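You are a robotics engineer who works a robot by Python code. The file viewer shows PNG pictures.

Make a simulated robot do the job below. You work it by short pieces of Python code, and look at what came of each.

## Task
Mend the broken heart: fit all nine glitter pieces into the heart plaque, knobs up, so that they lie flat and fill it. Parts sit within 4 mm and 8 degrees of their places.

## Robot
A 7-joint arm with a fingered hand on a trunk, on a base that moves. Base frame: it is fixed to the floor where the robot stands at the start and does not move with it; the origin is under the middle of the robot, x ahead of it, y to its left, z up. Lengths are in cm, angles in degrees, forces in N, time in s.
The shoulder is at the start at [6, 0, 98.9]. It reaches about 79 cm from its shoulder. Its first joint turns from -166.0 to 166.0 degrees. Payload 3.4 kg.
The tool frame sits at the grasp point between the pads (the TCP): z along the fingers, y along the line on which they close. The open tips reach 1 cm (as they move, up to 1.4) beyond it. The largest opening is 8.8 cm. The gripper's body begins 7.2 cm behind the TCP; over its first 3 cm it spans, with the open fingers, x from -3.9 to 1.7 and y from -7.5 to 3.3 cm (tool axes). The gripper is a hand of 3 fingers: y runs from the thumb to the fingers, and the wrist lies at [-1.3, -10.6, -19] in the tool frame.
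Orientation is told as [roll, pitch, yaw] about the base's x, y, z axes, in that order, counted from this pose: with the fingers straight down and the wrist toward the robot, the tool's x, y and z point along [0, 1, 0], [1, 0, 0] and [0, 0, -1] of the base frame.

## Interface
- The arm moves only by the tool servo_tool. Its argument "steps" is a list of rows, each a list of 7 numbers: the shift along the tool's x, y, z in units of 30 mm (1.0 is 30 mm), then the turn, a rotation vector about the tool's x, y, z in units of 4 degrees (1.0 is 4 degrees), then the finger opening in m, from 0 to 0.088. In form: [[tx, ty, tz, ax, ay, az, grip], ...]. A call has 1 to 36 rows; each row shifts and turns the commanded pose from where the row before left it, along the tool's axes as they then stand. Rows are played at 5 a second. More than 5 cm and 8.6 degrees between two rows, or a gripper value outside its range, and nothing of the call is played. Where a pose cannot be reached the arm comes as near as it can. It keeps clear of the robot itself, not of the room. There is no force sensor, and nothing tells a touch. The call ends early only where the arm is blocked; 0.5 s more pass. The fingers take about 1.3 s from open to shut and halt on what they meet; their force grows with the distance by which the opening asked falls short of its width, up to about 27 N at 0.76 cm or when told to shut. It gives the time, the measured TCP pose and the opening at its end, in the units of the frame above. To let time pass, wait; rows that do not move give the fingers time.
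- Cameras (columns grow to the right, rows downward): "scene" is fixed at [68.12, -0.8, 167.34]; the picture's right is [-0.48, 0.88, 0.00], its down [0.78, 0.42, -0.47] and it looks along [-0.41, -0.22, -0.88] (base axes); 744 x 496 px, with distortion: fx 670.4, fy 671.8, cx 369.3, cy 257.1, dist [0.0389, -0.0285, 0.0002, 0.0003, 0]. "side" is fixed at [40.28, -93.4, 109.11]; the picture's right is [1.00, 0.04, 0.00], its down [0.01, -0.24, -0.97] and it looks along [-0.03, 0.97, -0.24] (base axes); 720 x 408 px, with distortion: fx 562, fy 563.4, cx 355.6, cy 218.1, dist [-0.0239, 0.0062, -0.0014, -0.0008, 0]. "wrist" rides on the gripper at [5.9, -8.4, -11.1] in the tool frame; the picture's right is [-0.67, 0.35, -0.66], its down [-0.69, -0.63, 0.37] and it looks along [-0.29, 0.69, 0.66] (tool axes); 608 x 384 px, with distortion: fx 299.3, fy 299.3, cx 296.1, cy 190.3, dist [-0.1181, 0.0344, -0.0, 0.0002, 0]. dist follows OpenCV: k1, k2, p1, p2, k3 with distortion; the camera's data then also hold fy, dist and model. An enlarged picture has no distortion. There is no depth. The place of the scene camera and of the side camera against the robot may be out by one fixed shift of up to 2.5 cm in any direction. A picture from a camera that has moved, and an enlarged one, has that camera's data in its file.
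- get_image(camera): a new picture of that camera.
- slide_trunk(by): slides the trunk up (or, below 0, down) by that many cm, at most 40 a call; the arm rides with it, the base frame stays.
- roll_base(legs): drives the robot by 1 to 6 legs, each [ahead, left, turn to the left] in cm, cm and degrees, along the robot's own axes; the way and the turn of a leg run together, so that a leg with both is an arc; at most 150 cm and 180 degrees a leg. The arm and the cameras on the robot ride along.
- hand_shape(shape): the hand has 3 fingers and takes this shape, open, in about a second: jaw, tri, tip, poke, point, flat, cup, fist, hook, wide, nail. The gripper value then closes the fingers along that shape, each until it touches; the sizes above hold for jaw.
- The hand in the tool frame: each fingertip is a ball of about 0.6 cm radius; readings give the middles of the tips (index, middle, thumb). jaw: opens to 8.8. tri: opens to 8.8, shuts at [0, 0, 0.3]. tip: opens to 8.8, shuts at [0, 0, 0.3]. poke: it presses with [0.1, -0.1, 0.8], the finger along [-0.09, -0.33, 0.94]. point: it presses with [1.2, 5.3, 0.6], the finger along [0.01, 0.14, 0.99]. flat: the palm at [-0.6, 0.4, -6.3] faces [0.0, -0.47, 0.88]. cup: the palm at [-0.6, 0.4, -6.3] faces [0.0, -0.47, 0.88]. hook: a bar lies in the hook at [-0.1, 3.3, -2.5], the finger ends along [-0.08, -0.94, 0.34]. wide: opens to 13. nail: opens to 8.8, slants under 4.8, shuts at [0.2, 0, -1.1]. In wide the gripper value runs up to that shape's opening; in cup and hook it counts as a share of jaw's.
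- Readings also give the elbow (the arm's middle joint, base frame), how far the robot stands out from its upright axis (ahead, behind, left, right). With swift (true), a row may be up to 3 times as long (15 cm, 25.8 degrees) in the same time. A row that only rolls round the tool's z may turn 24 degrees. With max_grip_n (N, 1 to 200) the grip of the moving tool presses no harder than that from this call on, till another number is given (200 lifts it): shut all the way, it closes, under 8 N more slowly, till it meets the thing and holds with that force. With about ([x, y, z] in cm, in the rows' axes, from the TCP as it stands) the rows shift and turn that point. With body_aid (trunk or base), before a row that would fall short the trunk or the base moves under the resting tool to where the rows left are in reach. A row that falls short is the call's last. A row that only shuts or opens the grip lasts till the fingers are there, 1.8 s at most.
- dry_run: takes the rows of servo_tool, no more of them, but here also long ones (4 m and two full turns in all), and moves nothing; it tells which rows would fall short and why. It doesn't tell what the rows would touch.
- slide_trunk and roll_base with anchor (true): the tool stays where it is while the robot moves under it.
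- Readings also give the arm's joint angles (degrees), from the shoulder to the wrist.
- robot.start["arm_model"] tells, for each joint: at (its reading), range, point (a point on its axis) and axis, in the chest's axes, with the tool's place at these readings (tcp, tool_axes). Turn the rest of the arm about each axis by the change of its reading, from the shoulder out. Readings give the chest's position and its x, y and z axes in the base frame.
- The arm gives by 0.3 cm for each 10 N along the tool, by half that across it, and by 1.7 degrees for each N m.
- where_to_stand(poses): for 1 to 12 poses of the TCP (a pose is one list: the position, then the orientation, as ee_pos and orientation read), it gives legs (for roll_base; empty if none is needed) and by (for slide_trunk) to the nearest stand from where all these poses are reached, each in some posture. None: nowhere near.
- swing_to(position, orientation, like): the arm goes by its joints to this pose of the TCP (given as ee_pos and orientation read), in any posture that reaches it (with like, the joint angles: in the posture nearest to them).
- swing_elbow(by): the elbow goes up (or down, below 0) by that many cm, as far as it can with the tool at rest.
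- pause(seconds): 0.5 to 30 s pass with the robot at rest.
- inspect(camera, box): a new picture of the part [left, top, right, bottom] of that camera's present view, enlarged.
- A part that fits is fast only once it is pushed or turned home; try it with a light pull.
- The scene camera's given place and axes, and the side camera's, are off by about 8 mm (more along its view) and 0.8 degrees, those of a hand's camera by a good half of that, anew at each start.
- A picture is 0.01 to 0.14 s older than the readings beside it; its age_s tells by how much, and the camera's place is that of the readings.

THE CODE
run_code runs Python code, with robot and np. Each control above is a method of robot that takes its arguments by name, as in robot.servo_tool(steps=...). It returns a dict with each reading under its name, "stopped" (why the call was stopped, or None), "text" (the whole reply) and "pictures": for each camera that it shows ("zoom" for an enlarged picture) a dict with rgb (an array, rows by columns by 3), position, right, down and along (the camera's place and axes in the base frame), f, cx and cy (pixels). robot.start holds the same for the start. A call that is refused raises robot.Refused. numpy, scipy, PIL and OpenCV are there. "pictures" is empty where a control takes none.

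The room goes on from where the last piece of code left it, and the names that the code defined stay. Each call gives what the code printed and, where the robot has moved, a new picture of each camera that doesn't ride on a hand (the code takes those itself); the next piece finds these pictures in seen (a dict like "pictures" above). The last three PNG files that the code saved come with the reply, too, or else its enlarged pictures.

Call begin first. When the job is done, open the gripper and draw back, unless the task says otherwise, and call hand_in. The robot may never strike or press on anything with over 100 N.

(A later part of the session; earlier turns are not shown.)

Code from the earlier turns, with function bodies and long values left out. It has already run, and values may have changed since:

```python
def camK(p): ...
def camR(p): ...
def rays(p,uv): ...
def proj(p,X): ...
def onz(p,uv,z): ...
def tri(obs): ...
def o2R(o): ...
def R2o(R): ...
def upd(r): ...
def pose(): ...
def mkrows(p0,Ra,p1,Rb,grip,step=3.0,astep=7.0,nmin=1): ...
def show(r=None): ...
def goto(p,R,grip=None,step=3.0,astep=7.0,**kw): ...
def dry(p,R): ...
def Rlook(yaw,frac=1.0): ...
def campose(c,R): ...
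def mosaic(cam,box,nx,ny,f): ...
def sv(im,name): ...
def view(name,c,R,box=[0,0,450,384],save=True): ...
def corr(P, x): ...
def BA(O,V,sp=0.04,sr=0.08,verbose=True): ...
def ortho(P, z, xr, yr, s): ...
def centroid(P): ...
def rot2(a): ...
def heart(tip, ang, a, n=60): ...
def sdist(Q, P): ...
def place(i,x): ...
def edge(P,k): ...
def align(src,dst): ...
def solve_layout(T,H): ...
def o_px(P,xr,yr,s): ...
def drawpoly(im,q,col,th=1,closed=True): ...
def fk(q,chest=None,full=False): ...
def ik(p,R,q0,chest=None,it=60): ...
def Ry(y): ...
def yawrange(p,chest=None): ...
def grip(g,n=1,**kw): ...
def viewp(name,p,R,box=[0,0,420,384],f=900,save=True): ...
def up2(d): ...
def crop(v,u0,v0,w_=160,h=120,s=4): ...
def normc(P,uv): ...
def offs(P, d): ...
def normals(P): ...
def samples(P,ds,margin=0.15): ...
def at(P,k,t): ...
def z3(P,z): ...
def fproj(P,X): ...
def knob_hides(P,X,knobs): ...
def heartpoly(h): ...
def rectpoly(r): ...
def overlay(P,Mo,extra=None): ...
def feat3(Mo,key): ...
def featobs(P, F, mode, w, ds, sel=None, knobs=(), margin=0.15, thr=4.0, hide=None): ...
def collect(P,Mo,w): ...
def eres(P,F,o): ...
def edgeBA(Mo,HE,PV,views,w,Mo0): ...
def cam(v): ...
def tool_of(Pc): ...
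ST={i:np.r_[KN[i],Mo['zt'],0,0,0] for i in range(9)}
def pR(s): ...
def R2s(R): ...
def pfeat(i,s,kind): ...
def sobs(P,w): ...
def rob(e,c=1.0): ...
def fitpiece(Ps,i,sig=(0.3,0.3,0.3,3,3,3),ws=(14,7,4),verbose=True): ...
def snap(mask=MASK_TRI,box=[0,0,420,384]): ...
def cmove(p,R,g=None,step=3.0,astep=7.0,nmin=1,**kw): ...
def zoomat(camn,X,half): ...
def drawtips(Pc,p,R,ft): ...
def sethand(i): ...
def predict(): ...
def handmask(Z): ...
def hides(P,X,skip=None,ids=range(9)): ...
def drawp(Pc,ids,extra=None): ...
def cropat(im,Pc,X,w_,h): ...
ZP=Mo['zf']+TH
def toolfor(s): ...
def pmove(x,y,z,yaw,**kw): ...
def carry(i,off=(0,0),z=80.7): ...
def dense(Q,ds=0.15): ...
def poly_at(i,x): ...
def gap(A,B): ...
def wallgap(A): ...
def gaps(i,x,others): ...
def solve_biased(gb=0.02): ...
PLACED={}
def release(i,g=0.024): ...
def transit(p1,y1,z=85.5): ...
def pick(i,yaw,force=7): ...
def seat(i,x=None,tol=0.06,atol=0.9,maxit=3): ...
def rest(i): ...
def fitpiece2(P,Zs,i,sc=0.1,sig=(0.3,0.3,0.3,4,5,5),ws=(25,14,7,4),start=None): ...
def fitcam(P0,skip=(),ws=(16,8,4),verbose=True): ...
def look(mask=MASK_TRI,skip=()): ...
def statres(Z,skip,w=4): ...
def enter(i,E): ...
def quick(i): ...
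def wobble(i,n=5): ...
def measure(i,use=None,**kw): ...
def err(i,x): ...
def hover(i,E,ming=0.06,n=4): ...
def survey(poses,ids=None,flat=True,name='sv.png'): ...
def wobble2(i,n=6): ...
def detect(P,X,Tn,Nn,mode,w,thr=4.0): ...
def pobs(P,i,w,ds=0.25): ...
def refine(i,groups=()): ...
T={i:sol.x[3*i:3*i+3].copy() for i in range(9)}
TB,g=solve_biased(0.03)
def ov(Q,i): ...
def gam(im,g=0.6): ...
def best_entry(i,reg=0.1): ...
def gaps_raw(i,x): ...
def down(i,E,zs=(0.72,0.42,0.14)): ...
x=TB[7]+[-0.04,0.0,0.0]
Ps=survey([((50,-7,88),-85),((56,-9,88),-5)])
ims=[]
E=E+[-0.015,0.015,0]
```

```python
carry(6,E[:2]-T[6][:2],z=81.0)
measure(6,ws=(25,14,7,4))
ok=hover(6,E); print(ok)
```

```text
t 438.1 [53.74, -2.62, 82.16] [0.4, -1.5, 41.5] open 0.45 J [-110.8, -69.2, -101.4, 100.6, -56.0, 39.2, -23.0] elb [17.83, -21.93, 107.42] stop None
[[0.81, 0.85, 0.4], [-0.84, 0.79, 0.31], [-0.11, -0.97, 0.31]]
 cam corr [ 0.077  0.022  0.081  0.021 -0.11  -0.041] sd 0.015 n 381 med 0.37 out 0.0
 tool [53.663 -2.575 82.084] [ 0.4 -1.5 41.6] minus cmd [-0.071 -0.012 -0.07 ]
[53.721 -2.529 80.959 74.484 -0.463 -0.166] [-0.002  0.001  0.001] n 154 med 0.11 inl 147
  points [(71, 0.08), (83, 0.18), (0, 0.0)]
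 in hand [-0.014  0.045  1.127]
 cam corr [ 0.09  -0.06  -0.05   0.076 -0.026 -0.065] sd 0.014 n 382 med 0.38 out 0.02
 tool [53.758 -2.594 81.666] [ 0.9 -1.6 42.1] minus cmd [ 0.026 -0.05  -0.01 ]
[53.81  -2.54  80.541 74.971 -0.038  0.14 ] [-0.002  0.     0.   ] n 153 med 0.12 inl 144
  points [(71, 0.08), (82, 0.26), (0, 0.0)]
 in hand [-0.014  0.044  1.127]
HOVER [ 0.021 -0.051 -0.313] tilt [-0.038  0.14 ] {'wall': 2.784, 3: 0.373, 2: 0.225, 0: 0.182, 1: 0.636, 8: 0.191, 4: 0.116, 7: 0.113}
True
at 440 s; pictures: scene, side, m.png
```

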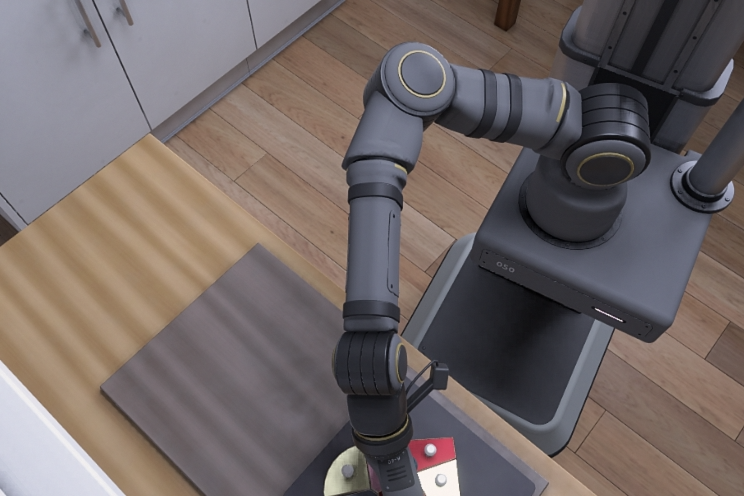

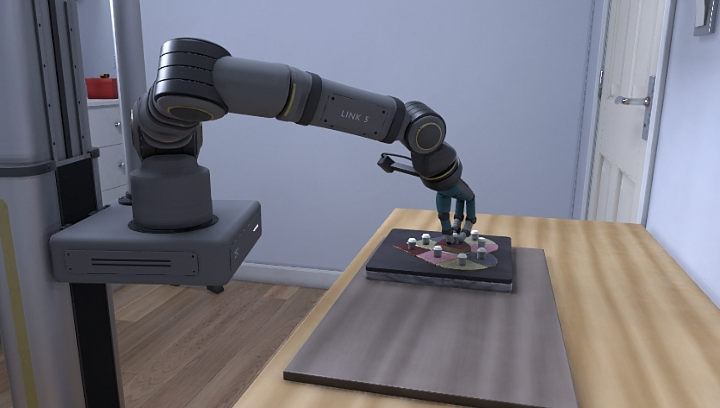

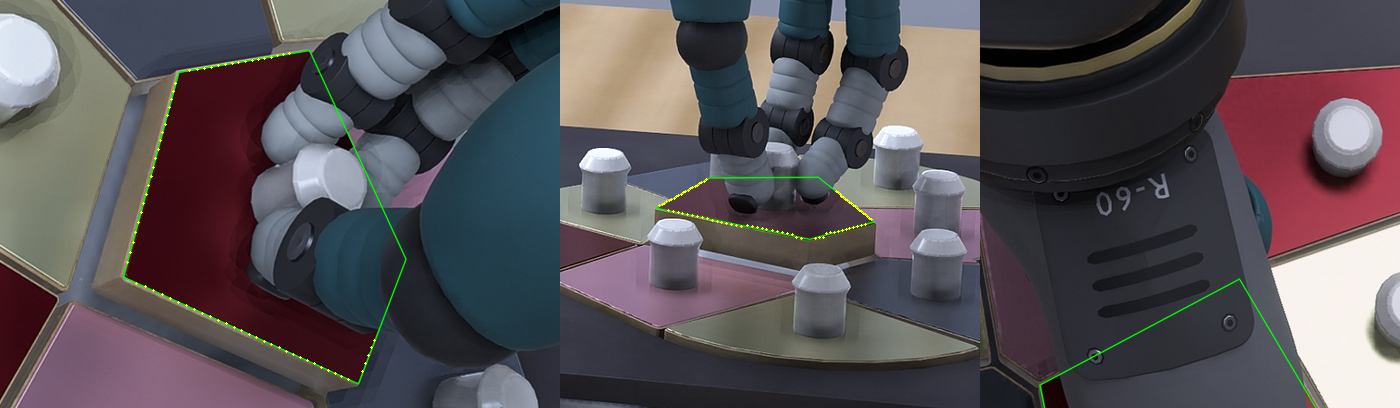

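```python
ok=down(6,E); print(ok)
if ok: ok=seat(6,E,tol=0.09); print(ok)
```

```text
cam corr [ 0.017  0.133  0.05  -0.004 -0.016  0.024] sd 0.014 n 377 med 0.37 out 0.03
 tool [53.775 -2.43  81.39 ] [ 0.9 -1.6 42.6] minus cmd [0.043 0.114 0.052]
[53.827 -2.376 80.263 75.438 -0.087  0.198] [-0.001  0.     0.001] n 144 med 0.13 inl 139
  points [(71, 0.08), (73, 0.24), (0, 0.0)]
 in hand [-0.014  0.044  1.13 ]
DOWN 0.72 dz 0.05 [0.039 0.113 0.154] tilt [-0.087  0.198] {'wall': 2.762, 3: 0.413, 2: 0.146, 0: 0.022, 1: 0.502, 8: 0.139, 4: 0.23, 7: 0.276}
 cam corr [-0.032  0.039  0.063  0.092 -0.021  0.044] sd 0.013 n 387 med 0.34 out 0.0
 tool [53.706 -2.537 81.005] [ 0.7 -2.  42.6] minus cmd [-0.025  0.006 -0.036]
[53.769 -2.5   79.884 76.737 -0.023 -0.033] [0.    0.    0.001] n 135 med 0.15 inl 125
  points [(71, 0.07), (64, 0.31), (0, 0.0)]
 in hand [-0.029  0.032  1.123]
DOWN 0.42 dz -0.03 [-0.019 -0.011  1.453] tilt [-0.023 -0.033] {'wall': 2.783, 3: 0.36, 2: 0.126, 0: 0.094, 1: 0.649, 8: 0.176, 4: 0.137, 7: 0.089}
 cam corr [-0.097  0.019  0.013  0.085 -0.036 -0.03 ] sd 0.013 n 383 med 0.37 out 0.0
 tool [53.768 -2.503 80.718] [ 0.8 -2.1 41. ] minus cmd [ 0.043  0.022 -0.037]
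[53.854 -2.465 79.573 76.482  1.201 -1.163] [0.001 0.    0.001] n 122 med 0.06 inl 115
  points [(71, 0.04), (51, 0.16), (0, 0.0)]
 in hand [-0.043  0.048  1.148]
DOWN 0.14 dz -0.06 [0.065 0.024 1.198] tilt [ 1.201 -1.163] {'wall': 2.707, 3: 0.434, 2: 0.189, 0: 0.077, 1: 0.561, 8: 0.096, 4: 0.116, 7: 0.175}
True
 cam corr [ 0.101  0.062  0.     0.071 -0.06  -0.075] sd 0.013 n 391 med 0.36 out 0.0
 tool [53.749 -2.59  80.73 ] [ 0.6 -0.5 39.6] minus cmd [ 0.023 -0.089  0.118]
[53.8   -2.577 79.591 75.078  0.023  0.365] [0.001 0.    0.001] n 121 med 0.13 inl 113
  points [(71, 0.09), (50, 0.26), (0, 0.0)]
 in hand [-0.034  0.037  1.14 ]
ERR [ 0.012 -0.088 -0.206] dz 0.098 {'wall': 2.79, 3: 0.37, 2: 0.234, 0: 0.22, 1: 0.672, 8: 0.213, 4: 0.095, 7: 0.081}
 cam corr [ 0.065  0.037 -0.026  0.097 -0.097 -0.022] sd 0.013 n 388 med 0.34 out 0.0
 tool [53.694 -2.517 80.598] [ 0.1 -0.4 40.1] minus cmd [-0.037 -0.016 -0.006]
[53.756 -2.487 79.491 73.13  -0.124 -0.217] [-0.001  0.     0.   ] n 120 med 0.1 inl 114
  points [(70, 0.08), (50, 0.43), (0, 0.0)]
 in hand [-0.019  0.06   1.108]
ERR [-0.032  0.002 -2.154] dz -0.003 {'wall': 2.886, 3: 0.335, 2: 0.126, 0: 0.087, 1: 0.621, 8: 0.156, 4: 0.158, 7: 0.053}
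 cam corr [ 0.139  0.092  0.026 -0.002  0.    -0.044] sd 0.013 n 388 med 0.37 out 0.0
 tool [53.661 -2.496 80.619] [ 0.6 -0.6 42.2] minus cmd [-0.07   0.028  0.049]
[53.712 -2.46  79.51  73.731 -0.149  0.037] [-0.     0.001  0.002] n 119 med 0.17 inl 107
  points [(70, 0.14), (49, 0.33), (0, 0.0)]
 in hand [-0.02   0.051  1.111]
ERR [-0.077  0.029 -1.553] dz 0.017 {'wall': 2.915, 3: 0.296, 2: 0.096, 0: 0.068, 1: 0.624, 8: 0.219, 4: 0.218, 7: 0.074}
False
at 450 s; pictures: scene, side, m.png
```

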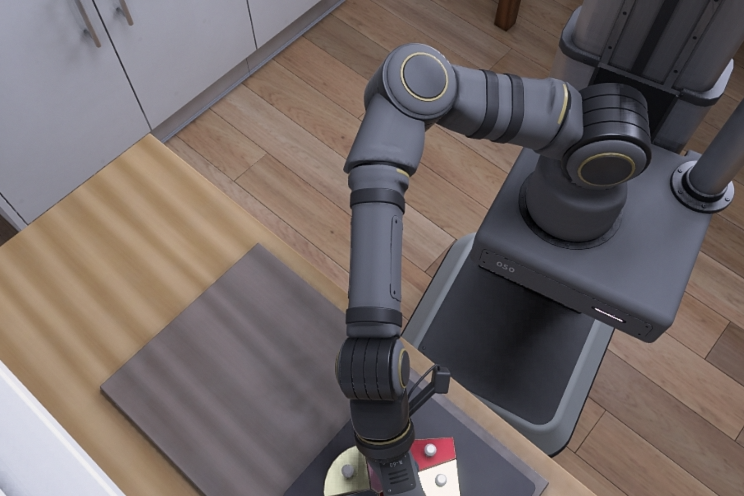

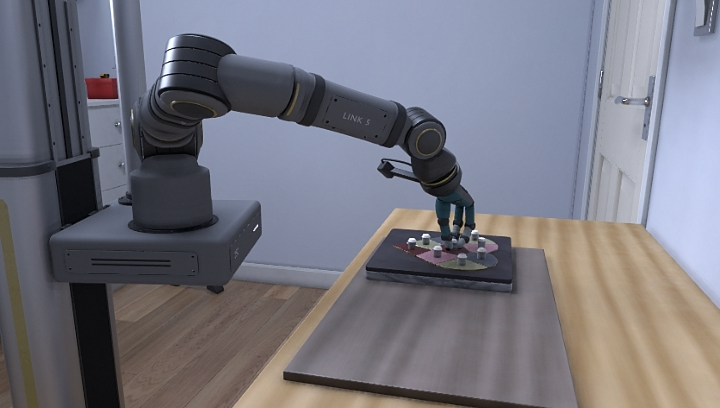

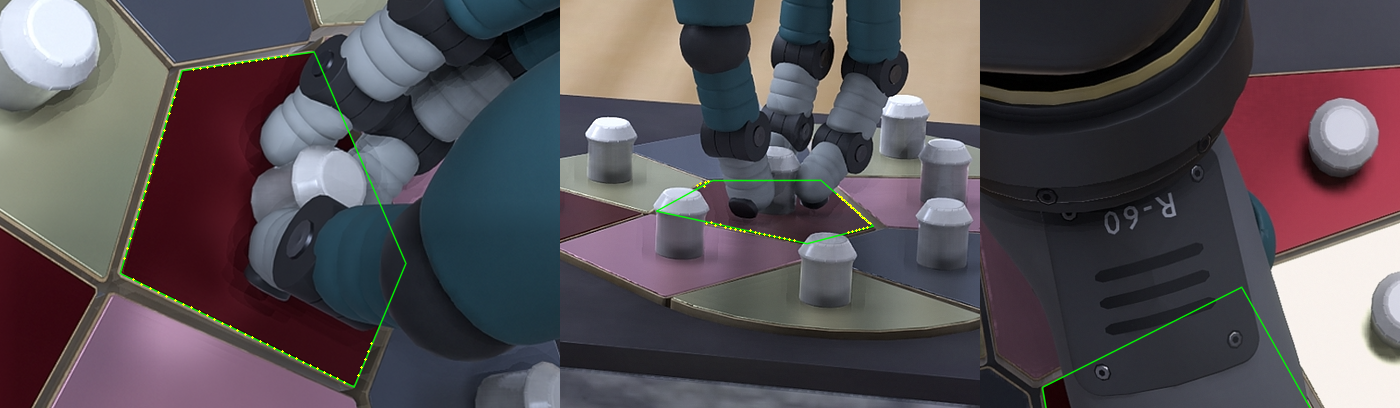

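```python
release(6)
Ps=[]
for p,y in [((54,-2,88),65),((52,-9,89),0),((49,-4,89),-80)]:
    transit(p,y,z=p[2]); Ps.append(look(skip=tuple(range(9))))
transit((42,-22,95),-20,z=95)
Zs=[zoomat('side',[53,-3,79.5],48), zoomat('scene',[51,-3,79.5],55)]
for i in range(9):
    fitpiece(Ps+Zs,i,sig=(0.2,0.2,0.2,2,2,2),ws=(6,4),verbose=False); e=err(i,T[i])
    print(i,'off mm',(10*np.hypot(*e[:2])).round(1),'turn',e[2].round(1),'height mm',(10*(ST[i][2]-ZP)).round(1),'tilt',np.hypot(*ST[i][4:]).round(1))
sv(Zs[0]['rgb'],'zs.png'); sv(ortho(Ps[1],ZP,(41,65),(-15,9),36),'sv.png')
```

```text
2.54 [[0.83, 1.84, 0.33], [-0.68, 1.79, 0.28], [-0.05, -1.89, 0.22]]
 cam corr [ 0.013  0.076  0.029  0.068 -0.085 -0.073] sd 0.019 n 427 med 0.33 out 0.0
 tool [53.706 -2.463 84.531] [ 0.5 -0.5 42.2] minus cmd [ 0.045  0.032 -0.09 ]
[53.732 -2.466 79.485 73.558  0.064 -0.183] [-0.003  0.     0.001] n 161 med 0.11 inl 151
  points [(94, 0.11), (67, 0.12), (0, 0.0)]
moved [ 0.02  -0.006 -0.025 -0.173  0.213 -0.22 ] err to nominal [-0.052  0.015 -1.539] {'wall': 2.9, 3: 0.314, 2: 0.11, 0: 0.072, 1: 0.616, 8: 0.194, 4: 0.198, 7: 0.074}
 cam corr [ 0.077  0.039  0.108 -0.008  0.027  0.033] sd 0.037 n 69 med 0.07 out 0.0
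 tool [53.912 -2.014 87.978] [ 0.1  0.  64.8] minus cmd [-0.088 -0.014 -0.022]
 cam corr [ 0.002 -0.024 -0.017 -0.007 -0.011  0.032] sd 0.039 n 74 med 0.03 out 0.0
 tool [52.073 -8.926 89.012] [-0.1 -0.2  0.2] minus cmd [0.073 0.074 0.012]
 cam corr [-0.076  0.021  0.016 -0.02  -0.051  0.   ] sd 0.039 n 76 med 0.04 out 0.0
 tool [49.049 -4.062 89.023] [  0.1  -0.1 -79.9] minus cmd [ 0.049 -0.062  0.023]
0 off mm 1.0 turn 0.5 height mm 0.1 tilt 0.6
1 off mm 0.4 turn -0.0 height mm -0.3 tilt 1.1
2 off mm 0.9 turn -0.6 height mm 0.2 tilt 1.8
3 off mm 0.9 turn -0.1 height mm -0.0 tilt 0.8
4 off mm 0.6 turn 0.6 height mm -0.0 tilt 0.9
5 off mm 0.7 turn -1.0 height mm -0.2 tilt 0.0
6 off mm 0.4 turn -1.6 height mm -0.2 tilt 0.3
7 off mm 0.7 turn -0.0 height mm -0.2 tilt 0.1
8 off mm 0.8 turn -0.3 height mm -0.2 tilt 0.6
at 470 s; pictures: scene, side, m.png, zs.png, sv.png
```

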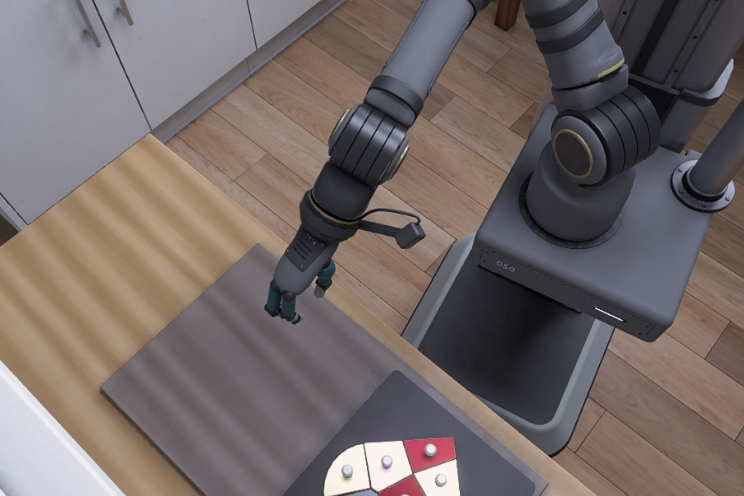

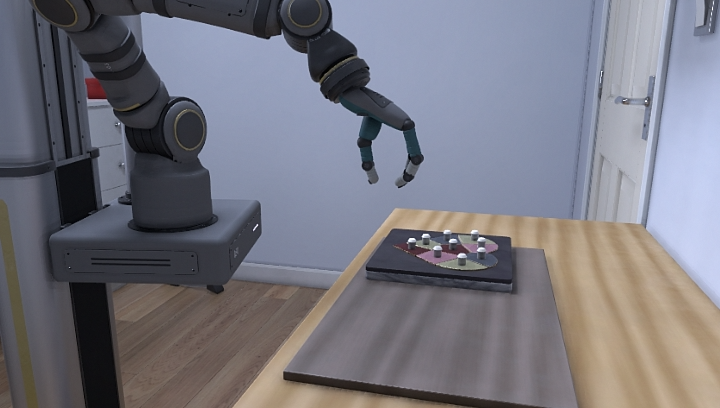

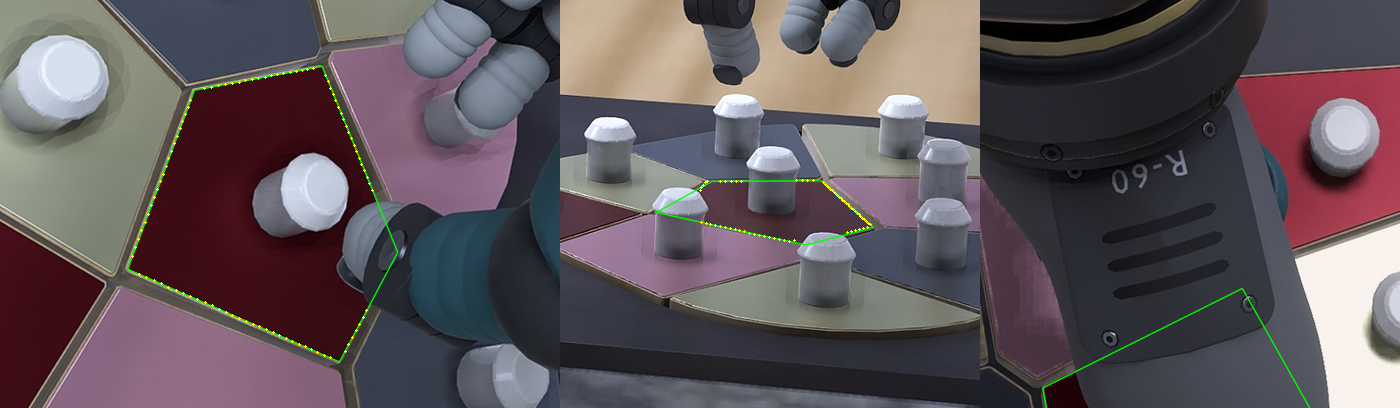

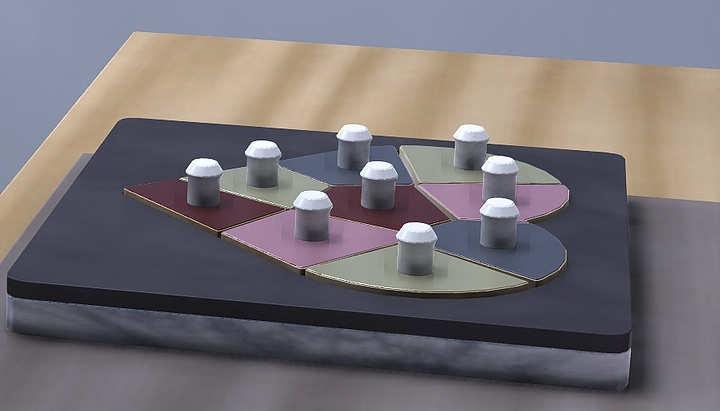

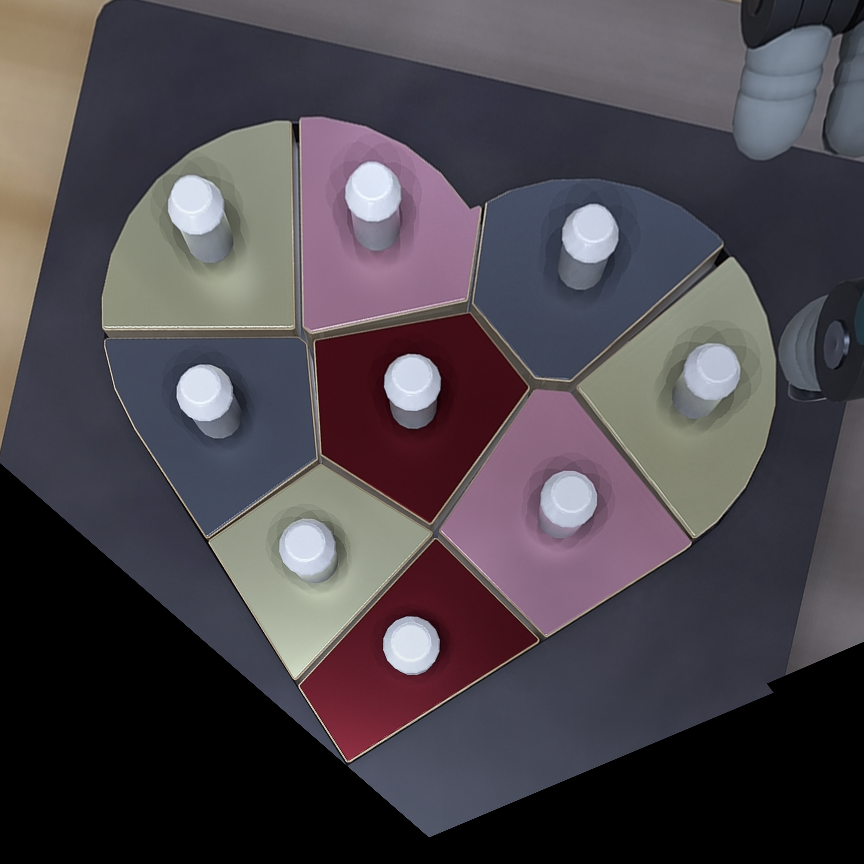

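```python
grip(0.088,1); cmove([28,-32,102],Ry(0)); upd(robot.pause(seconds=2)); show()
Z=zoomat('side',[53,-3,79.5],48); print('change in side view',np.abs(Z['rgb'].astype(float)-Zs[0]['rgb']).mean()); sv(Z['rgb'],'zs.png')
```

```text
t 475.6 [28.1, -31.92, 102.32] [0.1, 0.5, -0.3] open 8.71 J [-46.6, -67.6, -64.9, 101.1, -48.0, 74.3, -22.2] elb [-7.81, -19.15, 109.83] stop None
change in side view 2.417677074885104
at 476 s; pictures: scene, side, zs.png
```

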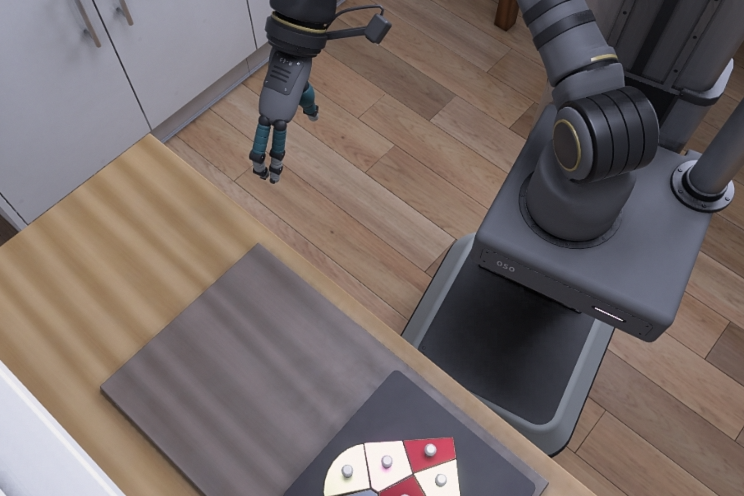

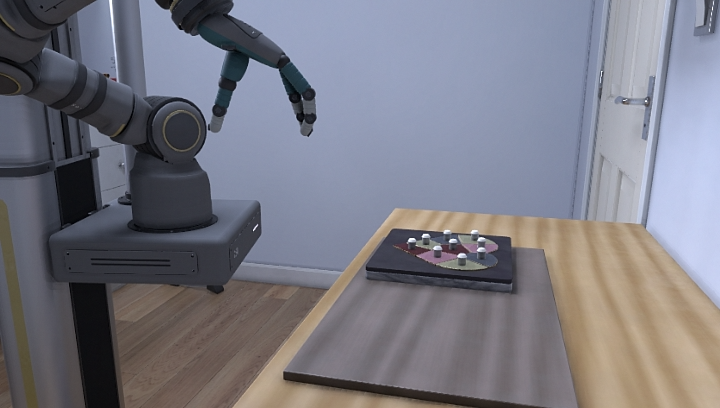

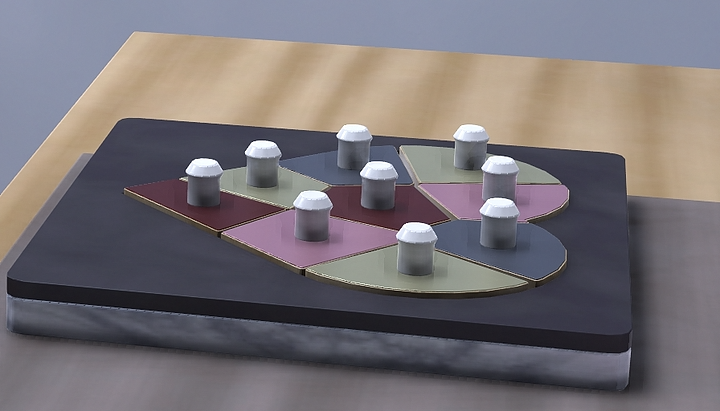

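Request:
hand_in()

```text
Handed in.
```

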